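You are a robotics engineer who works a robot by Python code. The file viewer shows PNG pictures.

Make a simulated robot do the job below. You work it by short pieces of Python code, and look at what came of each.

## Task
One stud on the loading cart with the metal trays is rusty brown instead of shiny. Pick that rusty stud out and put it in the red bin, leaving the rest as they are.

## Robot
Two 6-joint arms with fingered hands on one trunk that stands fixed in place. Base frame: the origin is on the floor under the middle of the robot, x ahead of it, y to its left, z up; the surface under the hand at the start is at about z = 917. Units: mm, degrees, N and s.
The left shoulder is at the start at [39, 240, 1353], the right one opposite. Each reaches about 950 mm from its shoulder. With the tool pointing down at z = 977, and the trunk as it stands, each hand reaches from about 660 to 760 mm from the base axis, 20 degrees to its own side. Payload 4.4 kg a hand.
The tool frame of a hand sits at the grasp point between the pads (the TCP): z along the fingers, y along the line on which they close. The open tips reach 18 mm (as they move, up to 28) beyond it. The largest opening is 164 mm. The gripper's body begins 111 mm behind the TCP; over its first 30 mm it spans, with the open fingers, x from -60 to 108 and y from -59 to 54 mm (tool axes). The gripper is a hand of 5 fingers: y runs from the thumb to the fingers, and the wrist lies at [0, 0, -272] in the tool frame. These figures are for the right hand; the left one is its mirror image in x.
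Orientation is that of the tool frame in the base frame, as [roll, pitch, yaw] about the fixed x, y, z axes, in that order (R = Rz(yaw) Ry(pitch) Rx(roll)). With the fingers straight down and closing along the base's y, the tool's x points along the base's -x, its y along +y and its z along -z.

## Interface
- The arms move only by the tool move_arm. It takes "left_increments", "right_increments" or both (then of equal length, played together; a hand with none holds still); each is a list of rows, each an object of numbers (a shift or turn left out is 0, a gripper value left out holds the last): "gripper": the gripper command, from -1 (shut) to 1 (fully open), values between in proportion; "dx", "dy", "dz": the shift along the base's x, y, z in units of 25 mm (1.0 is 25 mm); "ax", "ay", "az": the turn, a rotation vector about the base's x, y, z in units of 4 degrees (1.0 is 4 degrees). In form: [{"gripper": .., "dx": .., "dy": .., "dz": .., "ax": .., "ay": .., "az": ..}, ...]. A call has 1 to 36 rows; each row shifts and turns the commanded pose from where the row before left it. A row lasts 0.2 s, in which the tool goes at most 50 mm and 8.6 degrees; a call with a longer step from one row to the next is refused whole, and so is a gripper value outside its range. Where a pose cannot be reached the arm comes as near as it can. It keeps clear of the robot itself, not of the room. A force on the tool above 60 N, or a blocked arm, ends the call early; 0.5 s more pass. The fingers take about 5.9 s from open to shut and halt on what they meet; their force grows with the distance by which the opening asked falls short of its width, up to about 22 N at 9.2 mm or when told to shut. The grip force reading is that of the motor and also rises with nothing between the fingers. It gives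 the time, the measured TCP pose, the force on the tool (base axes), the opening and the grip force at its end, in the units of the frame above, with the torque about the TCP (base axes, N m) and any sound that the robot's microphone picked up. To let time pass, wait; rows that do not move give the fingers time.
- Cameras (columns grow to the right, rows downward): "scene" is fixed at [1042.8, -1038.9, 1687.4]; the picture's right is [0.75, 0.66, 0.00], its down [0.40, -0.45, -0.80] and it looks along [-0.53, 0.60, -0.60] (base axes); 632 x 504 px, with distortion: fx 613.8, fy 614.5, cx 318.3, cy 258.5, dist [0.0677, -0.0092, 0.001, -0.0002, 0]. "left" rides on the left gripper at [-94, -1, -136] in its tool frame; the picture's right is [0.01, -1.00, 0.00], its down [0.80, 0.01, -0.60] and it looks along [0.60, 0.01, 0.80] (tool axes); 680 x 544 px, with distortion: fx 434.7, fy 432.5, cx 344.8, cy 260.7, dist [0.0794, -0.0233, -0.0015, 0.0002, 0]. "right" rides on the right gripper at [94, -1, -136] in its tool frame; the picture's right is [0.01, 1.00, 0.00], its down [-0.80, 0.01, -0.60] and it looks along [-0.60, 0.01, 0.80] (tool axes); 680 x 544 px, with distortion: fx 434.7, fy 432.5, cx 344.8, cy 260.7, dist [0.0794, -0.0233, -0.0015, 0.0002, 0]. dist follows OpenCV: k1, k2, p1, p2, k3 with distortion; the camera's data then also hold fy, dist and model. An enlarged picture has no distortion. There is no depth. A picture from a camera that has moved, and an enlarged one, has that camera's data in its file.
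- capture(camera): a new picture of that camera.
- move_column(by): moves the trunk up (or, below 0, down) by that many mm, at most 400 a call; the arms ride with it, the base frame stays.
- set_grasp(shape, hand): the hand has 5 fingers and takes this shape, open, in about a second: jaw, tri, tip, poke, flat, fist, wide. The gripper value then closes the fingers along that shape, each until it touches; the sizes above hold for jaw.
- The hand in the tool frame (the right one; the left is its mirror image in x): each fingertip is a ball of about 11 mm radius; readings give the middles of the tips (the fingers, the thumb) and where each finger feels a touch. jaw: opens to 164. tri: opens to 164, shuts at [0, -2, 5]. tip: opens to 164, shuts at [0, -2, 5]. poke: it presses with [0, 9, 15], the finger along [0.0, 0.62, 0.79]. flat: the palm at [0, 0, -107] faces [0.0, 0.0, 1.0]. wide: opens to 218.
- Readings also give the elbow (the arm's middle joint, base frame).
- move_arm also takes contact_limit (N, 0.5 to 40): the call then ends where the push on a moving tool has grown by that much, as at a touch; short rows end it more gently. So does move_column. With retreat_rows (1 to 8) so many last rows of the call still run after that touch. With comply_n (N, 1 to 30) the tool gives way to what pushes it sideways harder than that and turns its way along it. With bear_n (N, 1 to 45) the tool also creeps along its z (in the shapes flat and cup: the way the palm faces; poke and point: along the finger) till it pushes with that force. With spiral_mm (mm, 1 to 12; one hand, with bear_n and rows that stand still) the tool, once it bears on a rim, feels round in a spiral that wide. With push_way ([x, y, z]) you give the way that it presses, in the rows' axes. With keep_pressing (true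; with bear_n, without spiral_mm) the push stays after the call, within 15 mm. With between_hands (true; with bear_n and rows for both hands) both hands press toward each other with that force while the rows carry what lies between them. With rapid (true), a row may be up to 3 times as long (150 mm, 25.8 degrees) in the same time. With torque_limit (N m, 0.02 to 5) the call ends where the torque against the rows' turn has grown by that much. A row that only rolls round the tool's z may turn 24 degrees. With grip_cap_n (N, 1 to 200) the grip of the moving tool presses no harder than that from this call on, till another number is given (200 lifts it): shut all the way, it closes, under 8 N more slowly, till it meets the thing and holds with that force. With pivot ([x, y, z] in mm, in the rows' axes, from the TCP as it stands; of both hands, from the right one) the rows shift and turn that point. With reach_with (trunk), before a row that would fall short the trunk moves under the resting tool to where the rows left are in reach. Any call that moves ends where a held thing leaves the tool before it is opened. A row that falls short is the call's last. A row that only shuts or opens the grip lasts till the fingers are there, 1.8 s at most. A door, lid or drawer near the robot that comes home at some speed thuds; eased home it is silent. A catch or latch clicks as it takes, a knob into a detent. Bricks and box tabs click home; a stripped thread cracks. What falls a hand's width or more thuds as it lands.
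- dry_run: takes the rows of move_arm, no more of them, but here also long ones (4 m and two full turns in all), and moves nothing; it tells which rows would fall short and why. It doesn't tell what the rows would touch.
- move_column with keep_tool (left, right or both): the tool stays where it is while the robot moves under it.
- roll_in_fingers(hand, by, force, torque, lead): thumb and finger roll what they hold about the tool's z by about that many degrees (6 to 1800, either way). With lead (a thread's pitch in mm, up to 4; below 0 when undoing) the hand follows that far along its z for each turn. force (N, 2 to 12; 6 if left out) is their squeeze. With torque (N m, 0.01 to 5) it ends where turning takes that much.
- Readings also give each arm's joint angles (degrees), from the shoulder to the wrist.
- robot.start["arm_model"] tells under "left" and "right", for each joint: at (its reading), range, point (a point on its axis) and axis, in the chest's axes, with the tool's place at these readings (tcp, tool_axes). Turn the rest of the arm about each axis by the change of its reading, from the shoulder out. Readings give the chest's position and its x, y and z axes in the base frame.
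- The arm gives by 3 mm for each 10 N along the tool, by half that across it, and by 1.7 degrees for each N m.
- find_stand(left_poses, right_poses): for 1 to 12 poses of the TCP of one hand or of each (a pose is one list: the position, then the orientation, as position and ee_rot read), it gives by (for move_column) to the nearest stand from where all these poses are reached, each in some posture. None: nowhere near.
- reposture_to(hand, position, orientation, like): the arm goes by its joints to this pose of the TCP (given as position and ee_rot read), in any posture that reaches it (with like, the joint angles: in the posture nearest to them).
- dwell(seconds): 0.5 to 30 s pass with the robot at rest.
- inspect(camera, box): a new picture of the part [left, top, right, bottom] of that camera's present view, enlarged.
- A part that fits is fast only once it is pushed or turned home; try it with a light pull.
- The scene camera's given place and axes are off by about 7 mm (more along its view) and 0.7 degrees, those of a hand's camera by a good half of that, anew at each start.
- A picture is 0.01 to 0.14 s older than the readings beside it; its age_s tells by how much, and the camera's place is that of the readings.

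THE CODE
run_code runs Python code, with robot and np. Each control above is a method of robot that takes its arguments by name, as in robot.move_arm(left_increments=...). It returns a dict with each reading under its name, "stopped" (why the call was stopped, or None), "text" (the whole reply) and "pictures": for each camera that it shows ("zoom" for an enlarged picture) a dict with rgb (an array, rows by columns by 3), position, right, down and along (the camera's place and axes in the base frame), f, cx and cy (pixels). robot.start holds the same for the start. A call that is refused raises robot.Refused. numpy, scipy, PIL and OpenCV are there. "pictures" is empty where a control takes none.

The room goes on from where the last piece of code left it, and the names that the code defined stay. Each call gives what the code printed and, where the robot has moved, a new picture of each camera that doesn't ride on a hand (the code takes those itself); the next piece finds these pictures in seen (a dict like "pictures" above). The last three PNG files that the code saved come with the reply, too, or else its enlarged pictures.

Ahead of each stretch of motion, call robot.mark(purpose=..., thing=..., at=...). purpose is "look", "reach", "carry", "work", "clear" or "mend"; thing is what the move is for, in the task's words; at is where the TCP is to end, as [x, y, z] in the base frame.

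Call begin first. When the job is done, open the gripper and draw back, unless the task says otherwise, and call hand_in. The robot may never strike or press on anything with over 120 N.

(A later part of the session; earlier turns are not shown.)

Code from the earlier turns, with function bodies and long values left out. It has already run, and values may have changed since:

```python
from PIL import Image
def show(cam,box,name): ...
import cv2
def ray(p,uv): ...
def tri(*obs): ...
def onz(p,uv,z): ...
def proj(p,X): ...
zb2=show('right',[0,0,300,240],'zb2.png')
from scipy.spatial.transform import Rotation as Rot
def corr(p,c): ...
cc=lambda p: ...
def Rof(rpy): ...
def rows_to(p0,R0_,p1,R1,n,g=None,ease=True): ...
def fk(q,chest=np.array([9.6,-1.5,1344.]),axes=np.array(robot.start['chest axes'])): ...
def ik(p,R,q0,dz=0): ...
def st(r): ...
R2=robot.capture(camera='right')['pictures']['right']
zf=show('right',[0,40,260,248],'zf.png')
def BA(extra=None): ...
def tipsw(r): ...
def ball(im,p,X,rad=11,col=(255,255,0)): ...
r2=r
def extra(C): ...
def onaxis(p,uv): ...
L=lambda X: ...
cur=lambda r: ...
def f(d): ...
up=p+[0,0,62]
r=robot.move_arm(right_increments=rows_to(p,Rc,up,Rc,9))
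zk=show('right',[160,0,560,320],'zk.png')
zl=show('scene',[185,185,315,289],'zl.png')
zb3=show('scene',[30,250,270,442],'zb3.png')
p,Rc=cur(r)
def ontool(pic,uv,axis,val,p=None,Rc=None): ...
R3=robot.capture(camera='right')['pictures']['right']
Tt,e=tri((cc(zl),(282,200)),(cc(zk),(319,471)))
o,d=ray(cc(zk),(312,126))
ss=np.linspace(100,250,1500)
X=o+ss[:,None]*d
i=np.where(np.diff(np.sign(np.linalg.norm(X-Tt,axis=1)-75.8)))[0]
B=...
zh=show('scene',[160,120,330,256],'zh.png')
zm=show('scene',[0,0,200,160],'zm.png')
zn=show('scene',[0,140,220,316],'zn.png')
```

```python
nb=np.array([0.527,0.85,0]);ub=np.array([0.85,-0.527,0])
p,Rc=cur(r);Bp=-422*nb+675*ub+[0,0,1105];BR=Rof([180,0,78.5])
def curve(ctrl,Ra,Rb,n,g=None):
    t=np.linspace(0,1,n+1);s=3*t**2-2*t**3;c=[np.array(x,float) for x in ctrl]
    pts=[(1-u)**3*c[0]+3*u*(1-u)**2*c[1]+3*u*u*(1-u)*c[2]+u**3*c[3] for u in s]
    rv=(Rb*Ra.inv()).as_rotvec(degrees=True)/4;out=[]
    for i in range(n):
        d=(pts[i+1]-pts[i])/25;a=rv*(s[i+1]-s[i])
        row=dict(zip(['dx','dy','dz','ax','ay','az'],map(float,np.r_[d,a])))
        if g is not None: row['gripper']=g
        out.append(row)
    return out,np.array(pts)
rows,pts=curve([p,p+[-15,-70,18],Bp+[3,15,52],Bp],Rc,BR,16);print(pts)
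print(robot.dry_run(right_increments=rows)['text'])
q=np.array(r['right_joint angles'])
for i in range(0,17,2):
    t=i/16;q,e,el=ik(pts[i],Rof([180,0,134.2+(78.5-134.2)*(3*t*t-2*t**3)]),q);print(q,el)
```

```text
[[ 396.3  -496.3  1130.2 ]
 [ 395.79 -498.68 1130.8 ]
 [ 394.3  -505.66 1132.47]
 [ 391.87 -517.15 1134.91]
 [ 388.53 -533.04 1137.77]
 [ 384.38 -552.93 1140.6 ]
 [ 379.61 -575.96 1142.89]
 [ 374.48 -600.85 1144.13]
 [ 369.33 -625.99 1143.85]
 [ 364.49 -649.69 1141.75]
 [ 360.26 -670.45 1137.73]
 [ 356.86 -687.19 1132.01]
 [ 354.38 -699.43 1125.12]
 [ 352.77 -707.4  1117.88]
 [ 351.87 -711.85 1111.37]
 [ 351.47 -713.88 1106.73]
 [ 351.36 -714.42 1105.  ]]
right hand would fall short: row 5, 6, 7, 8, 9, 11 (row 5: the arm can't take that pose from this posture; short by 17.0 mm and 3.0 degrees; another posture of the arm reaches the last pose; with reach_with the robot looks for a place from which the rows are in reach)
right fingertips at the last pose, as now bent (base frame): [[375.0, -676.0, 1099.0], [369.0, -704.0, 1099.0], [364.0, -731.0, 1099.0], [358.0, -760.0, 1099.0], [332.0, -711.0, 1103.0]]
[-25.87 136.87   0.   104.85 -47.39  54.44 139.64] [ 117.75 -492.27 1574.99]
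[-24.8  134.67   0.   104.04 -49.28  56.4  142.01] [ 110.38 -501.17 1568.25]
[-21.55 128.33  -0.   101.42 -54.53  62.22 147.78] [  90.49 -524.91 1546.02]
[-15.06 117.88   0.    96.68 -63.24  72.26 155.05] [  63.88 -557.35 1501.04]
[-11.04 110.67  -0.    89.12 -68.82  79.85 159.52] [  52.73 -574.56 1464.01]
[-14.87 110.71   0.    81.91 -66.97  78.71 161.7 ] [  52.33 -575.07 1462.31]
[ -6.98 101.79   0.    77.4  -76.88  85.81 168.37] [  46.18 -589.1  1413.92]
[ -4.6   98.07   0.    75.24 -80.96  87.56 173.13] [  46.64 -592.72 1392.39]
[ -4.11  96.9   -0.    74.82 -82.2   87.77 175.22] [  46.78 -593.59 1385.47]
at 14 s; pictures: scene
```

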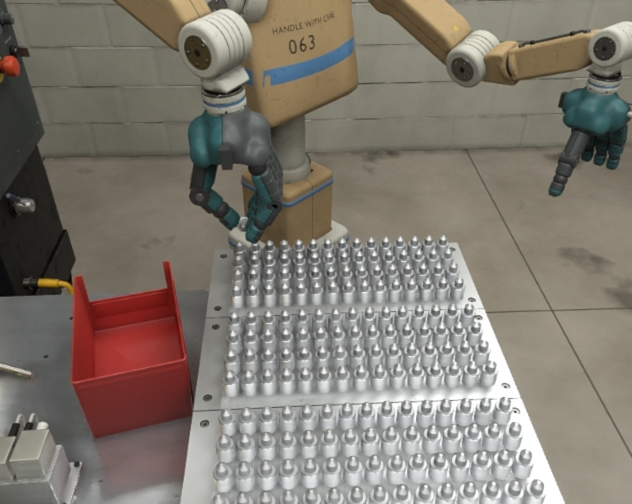

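```python
def path_rows(pts,Rs_,g=None):
    out=[]
    for i in range(len(pts)-1):
        d=(pts[i+1]-pts[i])/25;a=(Rs_[i+1]*Rs_[i].inv()).as_rotvec(degrees=True)/4
        row=dict(zip(['dx','dy','dz','ax','ay','az'],map(float,np.r_[d,a])))
        if g is not None: row['gripper']=g
        out.append(row)
    return out
Bp=-422*nb+678*ub+[0,0,1105];BR=Rot.from_rotvec(nb*np.radians(8))*Rof([180,0,78.5]);print(BR.as_euler('xyz',degrees=True),BR.apply([0,0,-272]))
n=16;rows,pts=curve([p,p+[3,-70,12],Bp+[20,15,42],Bp],Rc,BR,n)
print(robot.dry_run(right_increments=rows)['text'])
q=np.array(r['right_joint angles']);rv=(BR*Rc.inv()).as_rotvec()
for i in range(0,17,2):
    t=i/16;s=3*t*t-2*t**3;q,e,el=ik(pts[i]-[5,0,0],Rot.from_rotvec(rv*s)*Rc,q);print(pts[i],q,round(e,1),el)
```

```text
[-172.49   -2.77   78.32] [ 32.18 -19.95 269.35]
every row is in reach
right fingertips at the last pose, as now bent (base frame): [[377.0, -677.0, 1098.0], [371.0, -705.0, 1097.0], [365.0, -733.0, 1096.0], [360.0, -761.0, 1094.0], [335.0, -712.0, 1105.0]]
[ 396.3 -496.3 1130.2] [-19.95 127.81   0.   106.54 -54.65  58.49 143.09] 0.0 [  86.99 -526.29 1545.46]
[ 396.53 -505.67 1131.7 ] [-20.4  127.66  -0.   104.9  -54.14  59.45 143.87] 0.0 [  87.36 -527.01 1544.27]
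[ 395.76 -533.15 1135.15] [-21.81 127.06   0.   100.17 -52.89  62.11 145.58] 0.0 [  88.12 -529.65 1540.02]
[ 391.69 -576.34 1138.17] [-25.38 127.     0.    92.44 -49.95  65.08 146.59] 0.0 [  92.82 -531.12 1535.69]
[ 383.73 -626.78 1137.85] [-32.95 128.97   0.    82.29 -43.31  66.85 145.75] 0.0 [ 108.37 -527.08 1534.02]
[ 373.44 -671.66 1132.07] [-43.61 132.15   0.    71.59 -33.71  68.14 144.28] 0.0 [ 133.23 -520.85 1527.69]
[ 363.55 -700.91 1121.41] [-53.62 134.81  -0.    63.2  -24.84  69.52 144.45] 0.0 [ 155.72 -517.32 1514.39]
[ 356.51 -713.42 1110.16] [-59.84 136.29   0.    58.95 -19.48  70.25 146.28] 0.0 [ 168.3  -516.36 1502.78]
[ 353.91 -716.01 1105.  ] [-61.8  136.74  -0.    57.92 -17.83  70.32 147.44] 0.0 [ 171.98 -516.22 1498.66]
at 14 s; pictures: scene
```

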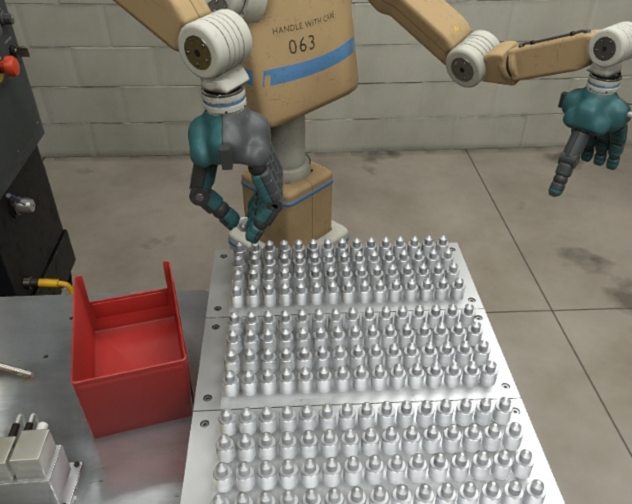

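```python
Bp=-422*nb+678*ub+[0,0,1128];BR=Rot.from_rotvec(nb*np.radians(6))*Rof([180,0,78.5])
n=16;rows,pts=curve([p,p+[6,-70,10],Bp+[25,35,16],Bp],Rc,BR,n)
print(robot.dry_run(right_increments=rows+[dict(dz=-0.6,dy=-0.15),dict(dz=-0.6,dy=-0.15)])['text'])
q=np.array(r['right_joint angles']);rv=(BR*Rc.inv()).as_rotvec()
for i in range(0,17,2):
    t=i/16;s=3*t*t-2*t**3;q,e,el=ik(pts[i]-[5,0,0],Rot.from_rotvec(rv*s)*Rc,q);print(pts[i],q,round(e,1),el)
print(ik(Bp-[5,8,30],BR,q))
```

```text
every row is in reach
right fingertips at the last pose, as now bent (base frame): [[377.0, -684.0, 1091.0], [371.0, -713.0, 1090.0], [366.0, -740.0, 1089.0], [360.0, -769.0, 1088.0], [335.0, -720.0, 1097.0]]
[ 396.3 -496.3 1130.2] [-19.95 127.81   0.   106.54 -54.65  58.49 143.09] 0.0 [  86.99 -526.29 1545.46]
[ 396.91 -505.56 1131.45] [-20.44 127.68  -0.   104.93 -54.15  59.3  143.9 ] 0.0 [  87.47 -526.93 1544.34]
[ 397.07 -531.91 1134.38] [-21.85 127.13   0.   100.44 -52.99  61.58 145.83] 0.0 [  88.33 -529.4  1540.31]
[ 394.05 -572.23 1137.4 ] [-24.73 126.7    0.    93.44 -50.77  64.41 147.74] 0.0 [  91.24 -531.92 1535.16]
[ 386.73 -619.28 1138.85] [-30.26 127.59   0.    84.57 -46.11  66.53 148.57] 0.0 [ 100.72 -530.89 1532.14]
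[ 376.27 -662.79 1137.67] [-38.12 129.59  -0.    75.23 -39.16  68.01 148.71] 0.0 [ 116.96 -527.26 1528.55]
[ 365.4  -694.24 1134.1 ] [-45.8  131.44   0.    67.53 -32.37  69.43 149.49] 0.0 [ 132.99 -524.68 1521.49]
[ 357.12 -711.06 1129.95] [-50.85 132.45   0.    63.   -28.04  70.48 151.12] 0.0 [ 142.58 -524.07 1514.57]
[ 353.91 -716.01 1128.  ] [-52.53 132.73   0.    61.62 -26.65  70.83 152.07] 0.0 [ 145.42 -524.15 1511.86]
(array([-61.39, 135.56,  -0.  ,  59.  , -18.55,  67.44, 147.26]), np.float64(3.2800015341625735e-13), array([ 166.1 , -520.14, 1497.85]))
at 14 s; pictures: scene
```

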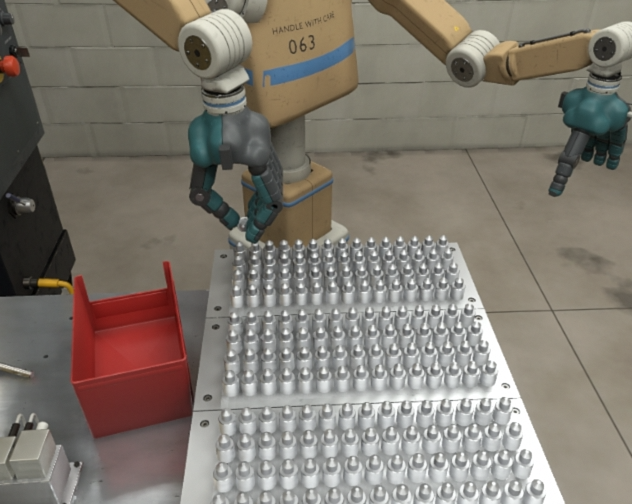

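```python
robot.mark(purpose='carry',thing='rusty stud',at=Bp.tolist())
r=robot.move_arm(right_increments=rows);st(r)
p,Rc=cur(r);print('n,u',p@nb,p@ub)
R4=robot.capture(camera='right')['pictures']['right'];R4['cam']='h'
im=R4['rgb'].copy()
for z,col in ((1041.3,(255,255,0)),(920.5,(0,255,255))):
    cs=[a*nb+b*ub+[0,0,z] for a,b in [(-339,565),(-339,789),(-485,789),(-485,565),(-339,565)]]
    for a,b in zip(cs,cs[1:]):
        for t in np.linspace(0,1,60):
            X=a+(b-a)*t
            v=X-R4['position']
            if v@R4['along']/np.linalg.norm(v)>0.65:
                u=proj(cc(R4),X);cv2.circle(im,(int(u[0]),int(u[1])),1,col,-1)
Image.fromarray(im).save('right.png')
zl=show('scene',[40,170,240,330],'zl.png');zl['cam']='s'
```

```text
stopped None
t 17.8
right_position [351.9, -715.6, 1127.2]
right_ee_rot [-174.2, -1.9, 78.6]
right_force [-0.4, -0.2, -1.0]
right_wrist_torque [-0.04, 0.0, 0.01]
right_width 15.2
right_gripper_force 22.4
right_fingertips [[42.7, 17.6, 6.4], [13.5, 16.8, 5.7], [-13.7, 16.8, 5.5], [-43.3, 16.9, 5.9], [-0.2, -17.5, 1.8]]
right_joint angles [-47.5, 130.4, 0.0, 64.6, -32.1, 71.3, 155.2]
  | right_touch: [-, [11.2, 8.2, 10.4], [-11.3, 9.8, 7.7], -, [-1.6, -7.4, 6.2]]
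  | right_elbow: [131.8, -527.4, 1515.8]
  | right joints allow a turn about the tool's z of: [20.0, -320.0]
  | trunk travel left (down, up): [-597.0, 145.0]
  | chest position: [10.1, -3.8, 1345.1]
n,u -422.8087 676.2361999999999
zl.png {'position': array([ 1042.8, -1038.9,  1687.4]), 'right': array([0.75, 0.66, 0.  ]), 'down': array([ 0.4 , -0.45, -0.8 ]), 'along': array([-0.53,  0.6 , -0.6 ]), 'f': 1941.2, 'cx': 873.6, 'cy': 278.9, 'age_s': 0.033} (504, 632, 3)
at 18 s; pictures: scene, right.png, zl.png
```

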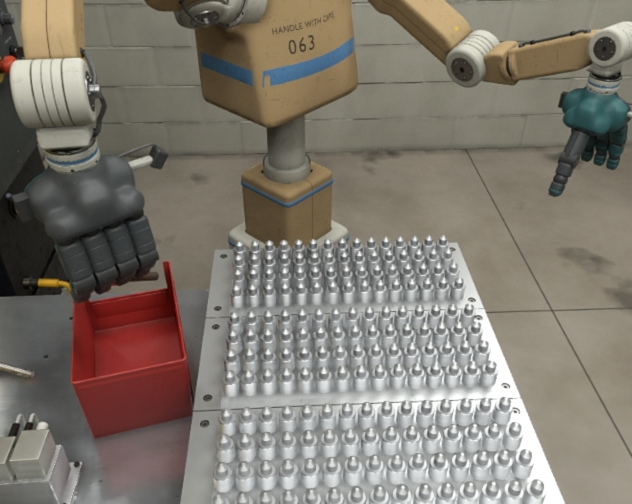

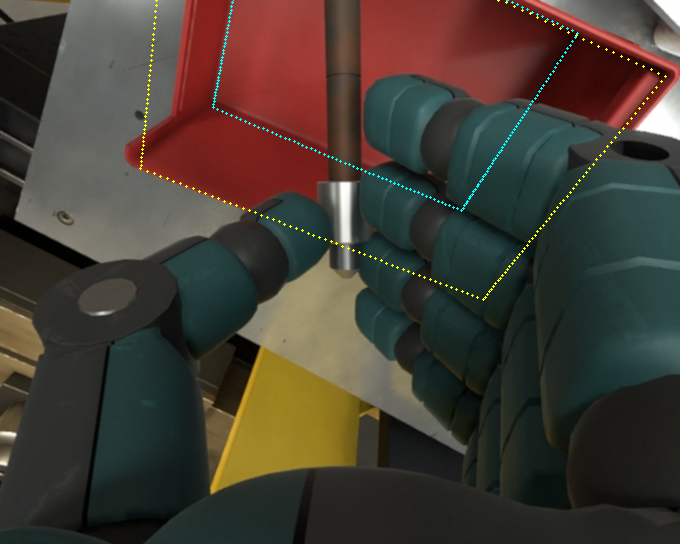

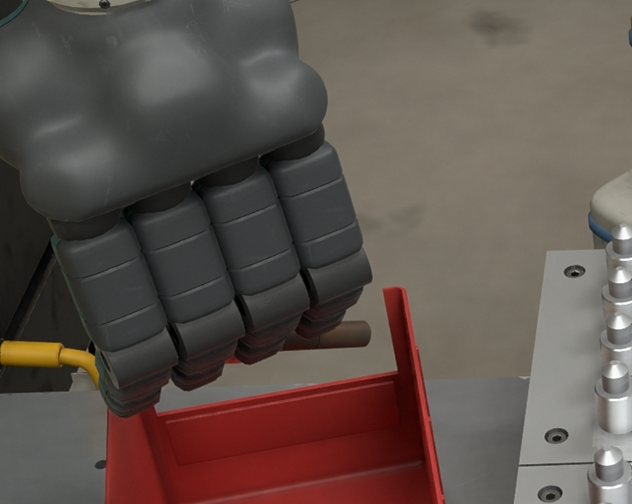

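```python
Gv,e=tri((cc(zl),(317,337)),(cc(R4),(343,76)));print('groove tool',Rc.inv().apply(Gv-p),e)
Et=ontool(zl,(366,333),1,-2);print('end tool',Et)
Ew=p+Rc.apply(Et);Cw=p+Rc.apply([1,0.5,11]);print('end',Ew,Ew@nb,Ew@ub,'len from collar',np.linalg.norm(Ew-Cw),'tilt',np.degrees(np.arcsin((Cw-Ew)[2]/np.linalg.norm(Ew-Cw))))
for nme,X in {'index joint':ontool(zl,(372,275),1,64),'little tip':ontool(zl,(103,400),1,12),'little joint':ontool(zl,(97,365),1,50)}.items():
    W=p+Rc.apply(X);print(nme,X,W@nb,W@ub,W[2]-p[2])
for X in ([-56,8,6],[-14,-76,-52],[56,69,-53],[-56,69,-53],[-64,-59,-111],[-64,54,-111],[108,0,-111]):
    W=p+Rc.apply(X);print(X,round(W@nb),round(W@ub),round(W[2]-p[2]))
```

```text
groove tool [45.76 -0.71 37.36] [0.6, 0.6]
end tool [69.41 -2.   48.91]
end [ 359.13 -644.65 1081.07] -358.6913939698354 644.9953627380816 len from collar 78.25136549153568 tilt 26.71291430089859
index joint [ 54.5   64.   -48.05] -349.1467533609808 721.9646123942277 43.11997947897885
little tip [-56.67  12.     8.13] -471.7399464795594 706.2948070489425 -11.17354511301869
little joint [-60.45  50.   -47.82] -461.74093537131216 748.9486698741704 40.4925277699831
[-56, 8, 6] -473 703 -9
[-14, -76, -52] -462 616 59
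[56, 69, -53] -346 727 48
[-56, 69, -53] -451 766 44
[-64, -59, -111] -503 655 114
[-64, 54, -111] -463 761 103
[108, 0, -111] -321 650 114
at 18 s; pictures: none, as the robot has not moved
```

```python
robot.mark(purpose='carry',thing='rusty stud',at=(p+[0,0,-148]).tolist())
r=robot.move_column(by=-148);st(r)
p,Rc=cur(r);print('n,u',p@nb,p@ub,r['left_position'],r['left_force'])
R5=robot.capture(camera='right')['pictures']['right'];R5['cam']='h';Image.fromarray(R5['rgb']).save('right.png')
zl=show('scene',[30,250,270,442],'zl.png');zl['cam']='s'
```

```text
stopped None
t 20.3
right_position [351.9, -713.8, 979.8]
right_ee_rot [-174.2, -2.0, 78.6]
right_force [-0.8, 0.0, -2.8]
right_wrist_torque [-0.04, -0.01, -0.04]
right_width 14.6
right_gripper_force 21.0
right_fingertips [[42.5, 15.7, 5.9], [14.4, 16.3, 5.8], [-13.7, 16.8, 5.5], [-42.9, 16.3, 6.3], [-0.1, -19.4, 2.0]]
right_joint angles [-41.6, 127.0, 0.0, 66.1, -37.1, 72.5, 157.5]
  | right_touch: [-, [10.2, 8.5, 10.7], [-11.0, 10.1, 8.0], -, [-1.7, -8.5, 6.3]]
  | right_elbow: [120.8, -539.4, 1364.3]
  | trunk travel left (down, up): [-449.0, 293.0]
  | chest position: [17.9, -3.5, 1196.3]
n,u -421.27869999999996 675.2876 [652.1, 242.7, 856.0] [0.6, -0.2, -0.4]
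zl.png {'position': array([ 1042.8, -1038.9,  1687.4]), 'right': array([0.75, 0.66, 0.  ]), 'down': array([ 0.4 , -0.45, -0.8 ]), 'along': array([-0.53,  0.6 , -0.6 ]), 'f': 1625.4, 'cx': 755.7, 'cy': 22.3, 'age_s': 0.043} (504, 632, 3)
at 20 s; pictures: scene, right.png, zl.png
```

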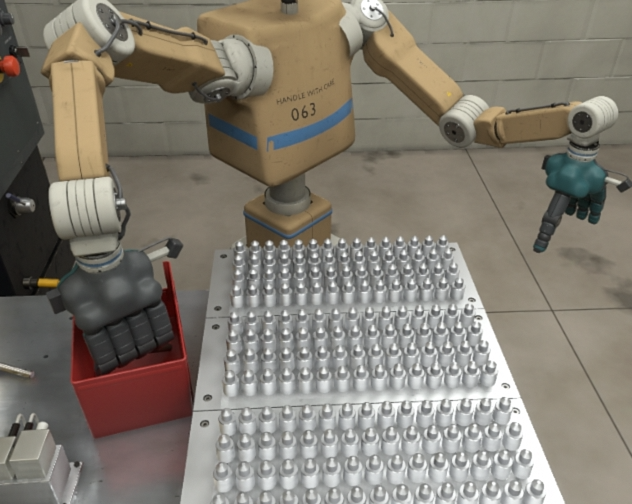

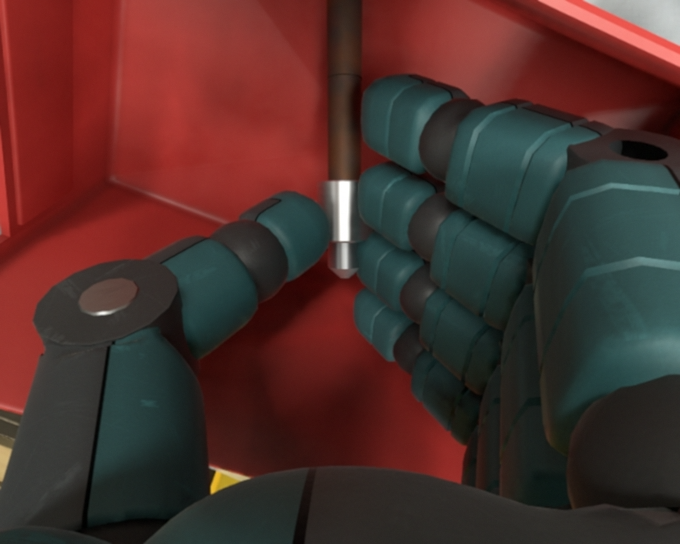

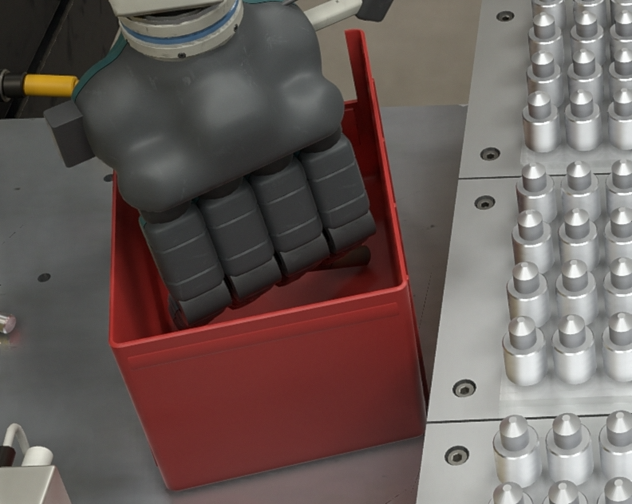

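```python
xt=np.array([np.cos(np.radians(84)),np.sin(np.radians(84)),0])
pts=np.array([p-xt*a+[0,0,-b] for a,b in [(0,0),(0,4),(0.3,8),(2,12),(3.5,16),(4.8,20),(5.6,23),(6,25)]])
robot.mark(purpose='carry',thing='rusty stud',at=pts[-1].tolist())
r=robot.move_arm(right_increments=path_rows(pts,[Rc]*len(pts)),contact_limit=5);st(r)
p,Rc=cur(r);print('n,u',p@nb,p@ub)
R5=robot.capture(camera='right')['pictures']['right'];R5['cam']='h';Image.fromarray(R5['rgb']).save('right.png')
zl=show('scene',[30,250,270,442],'zl.png');zl['cam']='s'
```

```text
stopped stopped in row 7 (right hand): the held thing left the tool; the commanded pose is now the measured one
t 21.9
right_position [350.3, -721.3, 955.5]
right_ee_rot [-174.2, -2.0, 78.6]
right_force [-0.2, 0.7, 0.3]
right_wrist_torque [0.01, 0.02, 0.02]
right_width 8.3
right_gripper_force 6.7
right_fingertips [[43.2, 13.8, 6.6], [14.9, 13.9, 5.0], [-13.6, 13.7, 6.2], [-43.0, 14.0, 5.6], [-0.6, -10.9, -0.4]]
right_joint angles [-49.4, 129.6, 0.0, 64.6, -30.4, 68.4, 153.3]
  | right_touch: [-, [13.3, 9.1, 14.7], -, -, -]
  | right_elbow: [138.7, -533.1, 1359.6]
  | right joints allow a turn about the tool's z of: [20.0, -320.0]
  | trunk travel left (down, up): [-449.0, 293.0]
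  | chest position: [18.3, -3.4, 1196.2]
  | stopped in row 7 (right hand): the held thing left the tool; the commanded pose is now the measured one
n,u -428.4968999999999 677.8801
zl.png {'position': array([ 1042.8, -1038.9,  1687.4]), 'right': array([0.75, 0.66, 0.  ]), 'down': array([ 0.4 , -0.45, -0.8 ]), 'along': array([-0.53,  0.6 , -0.6 ]), 'f': 1625.4, 'cx': 755.7, 'cy': 22.3, 'age_s': 0.042} (504, 632, 3)
at 22 s; pictures: scene, right.png, zl.png
```

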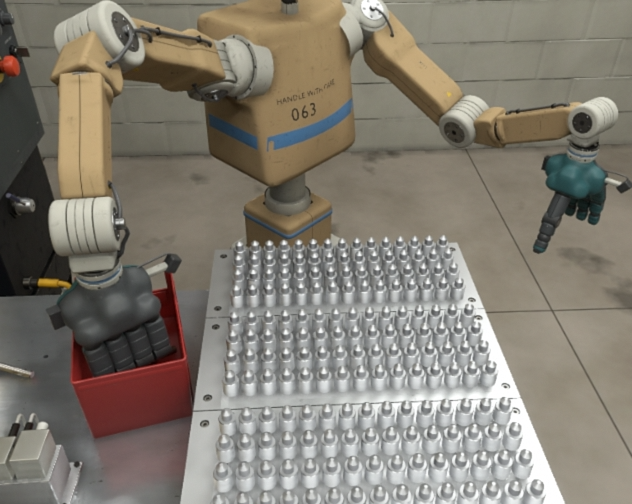

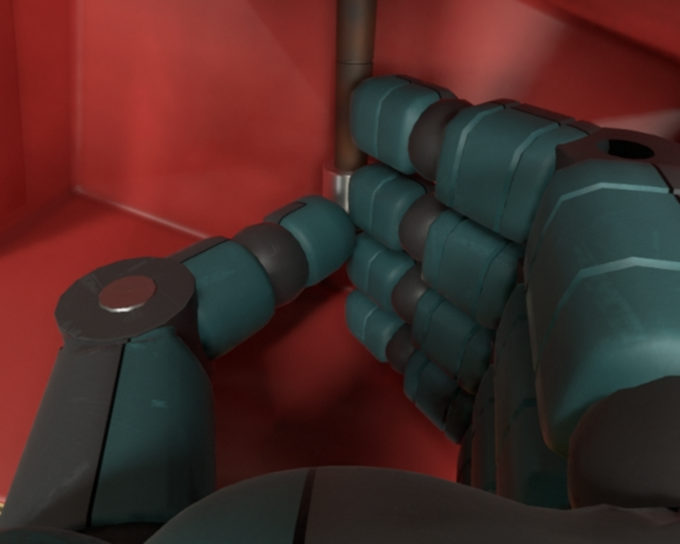

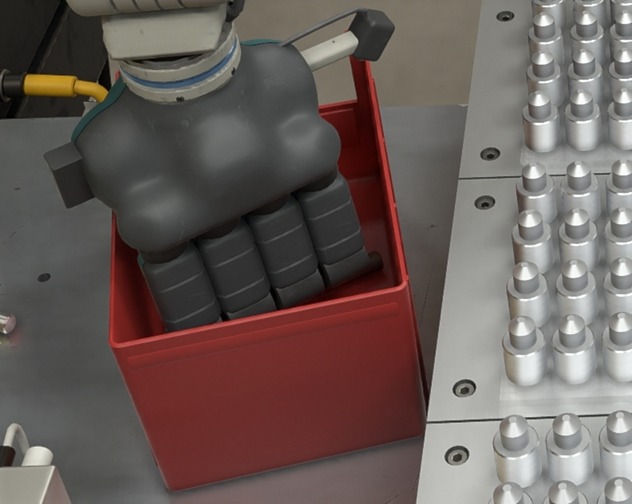

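```python
out=p+4*nb+[0,0,26]
robot.mark(purpose='clear',thing='rusty stud',at=(out+[0,0,148]).tolist())
r=robot.move_arm(right_increments=rows_to(p,Rc,out,Rc,4,g=-0.72));st(r)
if not r['stopped']:
    r=robot.move_column(by=148);st(r)
p,Rc=cur(r);print('n,u',p@nb,p@ub)
R6=robot.capture(camera='right')['pictures']['right'];R6['cam']='h';Image.fromarray(R6['rgb']).save('right.png')
zl=show('scene',[30,250,270,442],'zl.png');zl['cam']='s'
back=p+[25,45,55]
rows=rows_to(p,Rc,back,Rc,24,g=1)
print(robot.dry_run(right_increments=rows)['text'])
```

```text
stopped None
t 23.2
right_position [353.7, -718.1, 983.4]
right_ee_rot [-174.2, -2.0, 78.6]
right_force [0.0, 0.4, 0.2]
right_wrist_torque [0.01, -0.01, -0.02]
right_width 22.0
right_gripper_force 0.1
right_fingertips [[43.2, 22.4, 6.9], [13.7, 22.5, 6.8], [-13.3, 23.0, 7.6], [-42.9, 23.1, 6.6], [0.8, -24.7, 4.2]]
right_joint angles [-42.9, 127.8, 0.0, 64.9, -35.6, 72.6, 156.3]
  | right_elbow: [127.9, -534.0, 1364.2]
  | right joints allow a turn about the tool's z of: [10.0, -320.0]
  | trunk travel left (down, up): [-449.0, 293.0]
  | chest position: [18.1, -3.4, 1196.2]
stopped None
t 25.6
right_position [354.9, -717.3, 1129.7]
right_ee_rot [-174.1, -2.0, 78.8]
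right_force [0.3, 0.6, -0.2]
right_wrist_torque [0.06, -0.01, 0.0]
right_width 22.1
right_gripper_force 0.1
right_fingertips [[43.2, 22.4, 6.9], [13.7, 22.5, 6.8], [-13.3, 23.0, 7.6], [-42.9, 23.1, 6.6], [0.8, -24.7, 4.2]]
right_joint angles [-49.2, 131.3, 0.0, 63.1, -30.0, 71.5, 153.8]
  | right_elbow: [134.5, -523.4, 1514.2]
  | trunk travel left (down, up): [-597.0, 145.0]
  | chest position: [10.2, -4.2, 1344.7]
n,u -422.67269999999996 679.6821
zl.png {'position': array([ 1042.8, -1038.9,  1687.4]), 'right': array([0.75, 0.66, 0.  ]), 'down': array([ 0.4 , -0.45, -0.8 ]), 'along': array([-0.53,  0.6 , -0.6 ]), 'f': 1625.4, 'cx': 755.7, 'cy': 22.3, 'age_s': 0.023} (504, 632, 3)
every row is in reach
right fingertips at the last pose, as now bent (base frame): [[409.0, -635.0, 1176.0], [404.0, -664.0, 1175.0], [398.0, -691.0, 1174.0], [392.0, -719.0, 1173.0], [354.0, -668.0, 1183.0]]
at 26 s; pictures: scene, right.png, zl.png
```

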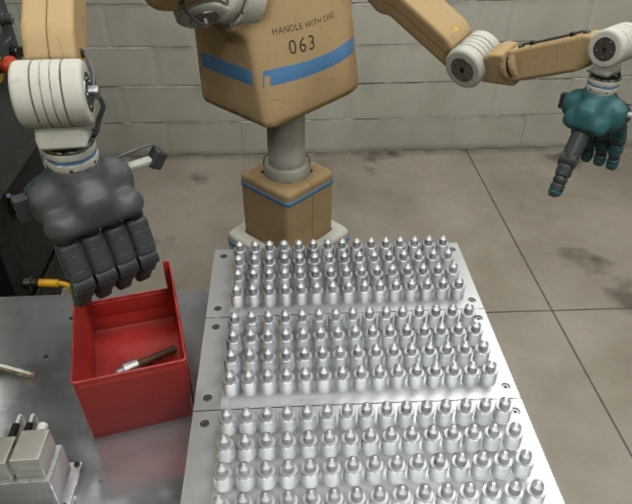

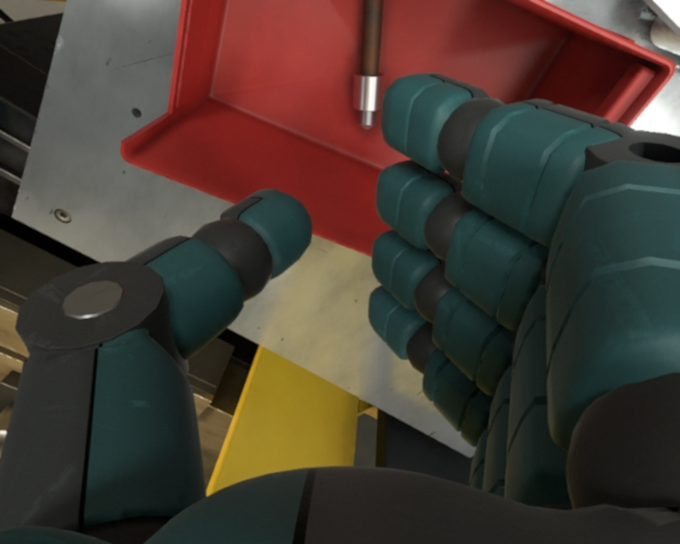

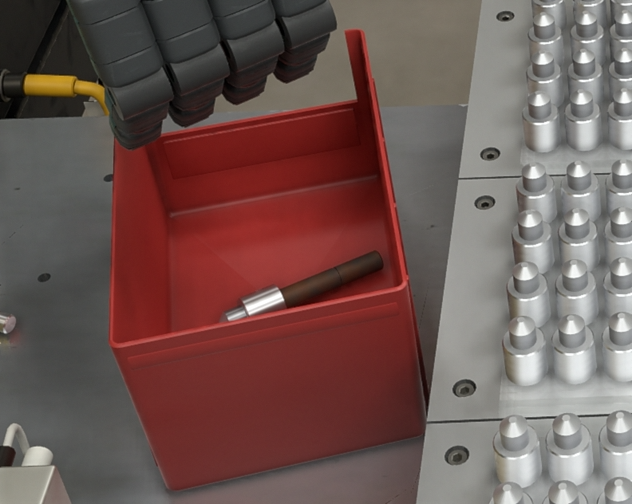

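```python
robot.mark(purpose='clear',thing='red bin',at=back.tolist())
r=robot.move_arm(right_increments=rows);st(r)
_=show('scene',[30,250,270,442],'f1.png')
_=show('scene',[205,220,305,300],'f2.png')
_=show('scene',[180,220,535,504],'f3.png')
```

```text
stopped None
t 32.4
right_position [379.9, -672.1, 1184.3]
right_ee_rot [-174.1, -2.0, 78.8]
right_force [-1.2, 0.5, 0.5]
right_wrist_torque [0.04, 0.02, 0.02]
right_width 163.5
right_gripper_force 0.0
right_fingertips [[43.4, 92.8, 7.2], [14.1, 92.2, 6.9], [-13.9, 93.3, 7.7], [-42.9, 92.8, 6.9], [0.0, -96.4, 4.0]]
right_joint angles [-36.9, 132.3, 0.0, 68.2, -36.2, 77.3, 163.0]
  | right_elbow: [123.3, -517.2, 1540.1]
  | right joints allow a turn about the tool's z of: [10.0, -330.0]
  | trunk travel left (down, up): [-597.0, 145.0]
  | chest position: [10.2, -3.8, 1344.8]
f1.png {'position': array([ 1042.8, -1038.9,  1687.4]), 'right': array([0.75, 0.66, 0.  ]), 'down': array([ 0.4 , -0.45, -0.8 ]), 'along': array([-0.53,  0.6 , -0.6 ]), 'f': 1625.4, 'cx': 755.7, 'cy': 22.3, 'age_s': 0.049} (504, 632, 3)
f2.png {'position': array([ 1042.8, -1038.9,  1687.4]), 'right': array([0.75, 0.66, 0.  ]), 'down': array([ 0.4 , -0.45, -0.8 ]), 'along': array([-0.53,  0.6 , -0.6 ]), 'f': 3874.5, 'cx': 714.5, 'cy': 242.8, 'age_s': 0.049} (504, 632, 3)
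f3.png {'position': array([ 1042.8, -1038.9,  1687.4]), 'right': array([0.75, 0.66, 0.  ]), 'down': array([ 0.4 , -0.45, -0.8 ]), 'along': array([-0.53,  0.6 , -0.6 ]), 'f': 1099.7, 'cx': 246.7, 'cy': 69.4, 'age_s': 0.049} (504, 632, 3)
at 32 s; pictures: scene, f1.png, f2.png, f3.png
```

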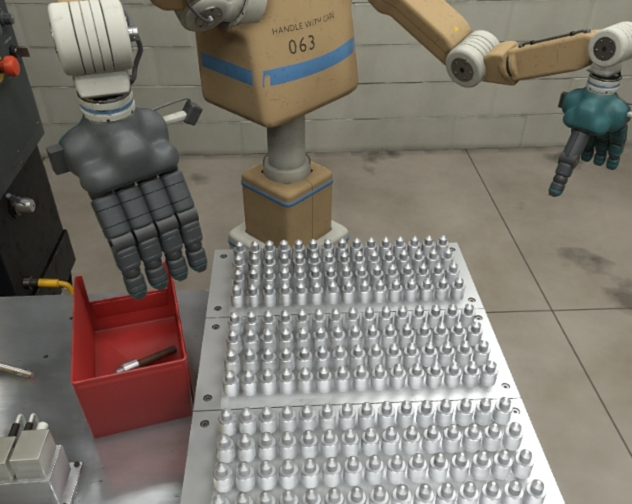

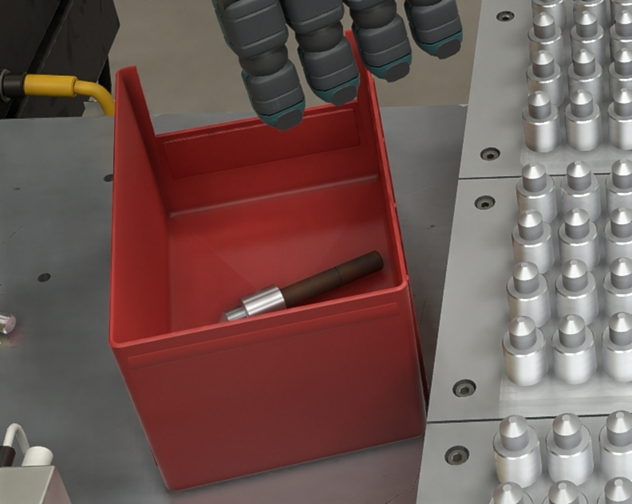

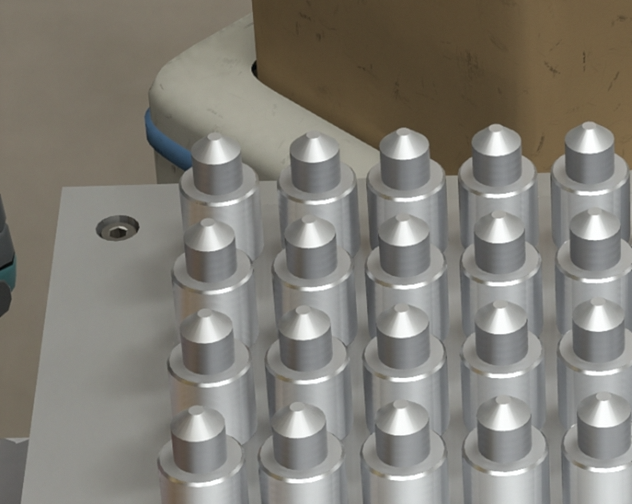

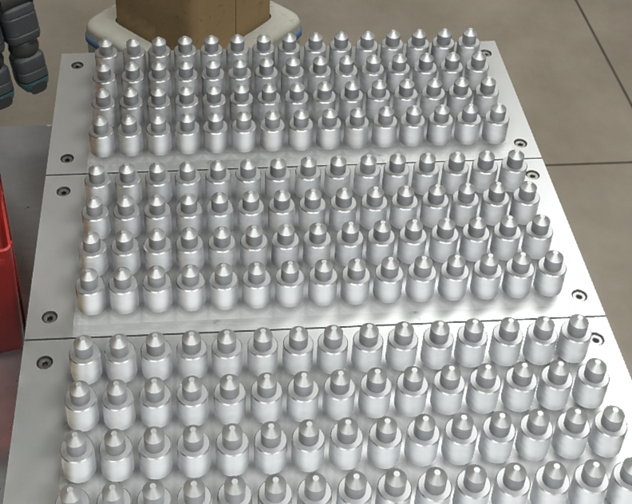

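Request:
hand_in()

```text
Handed in.
```

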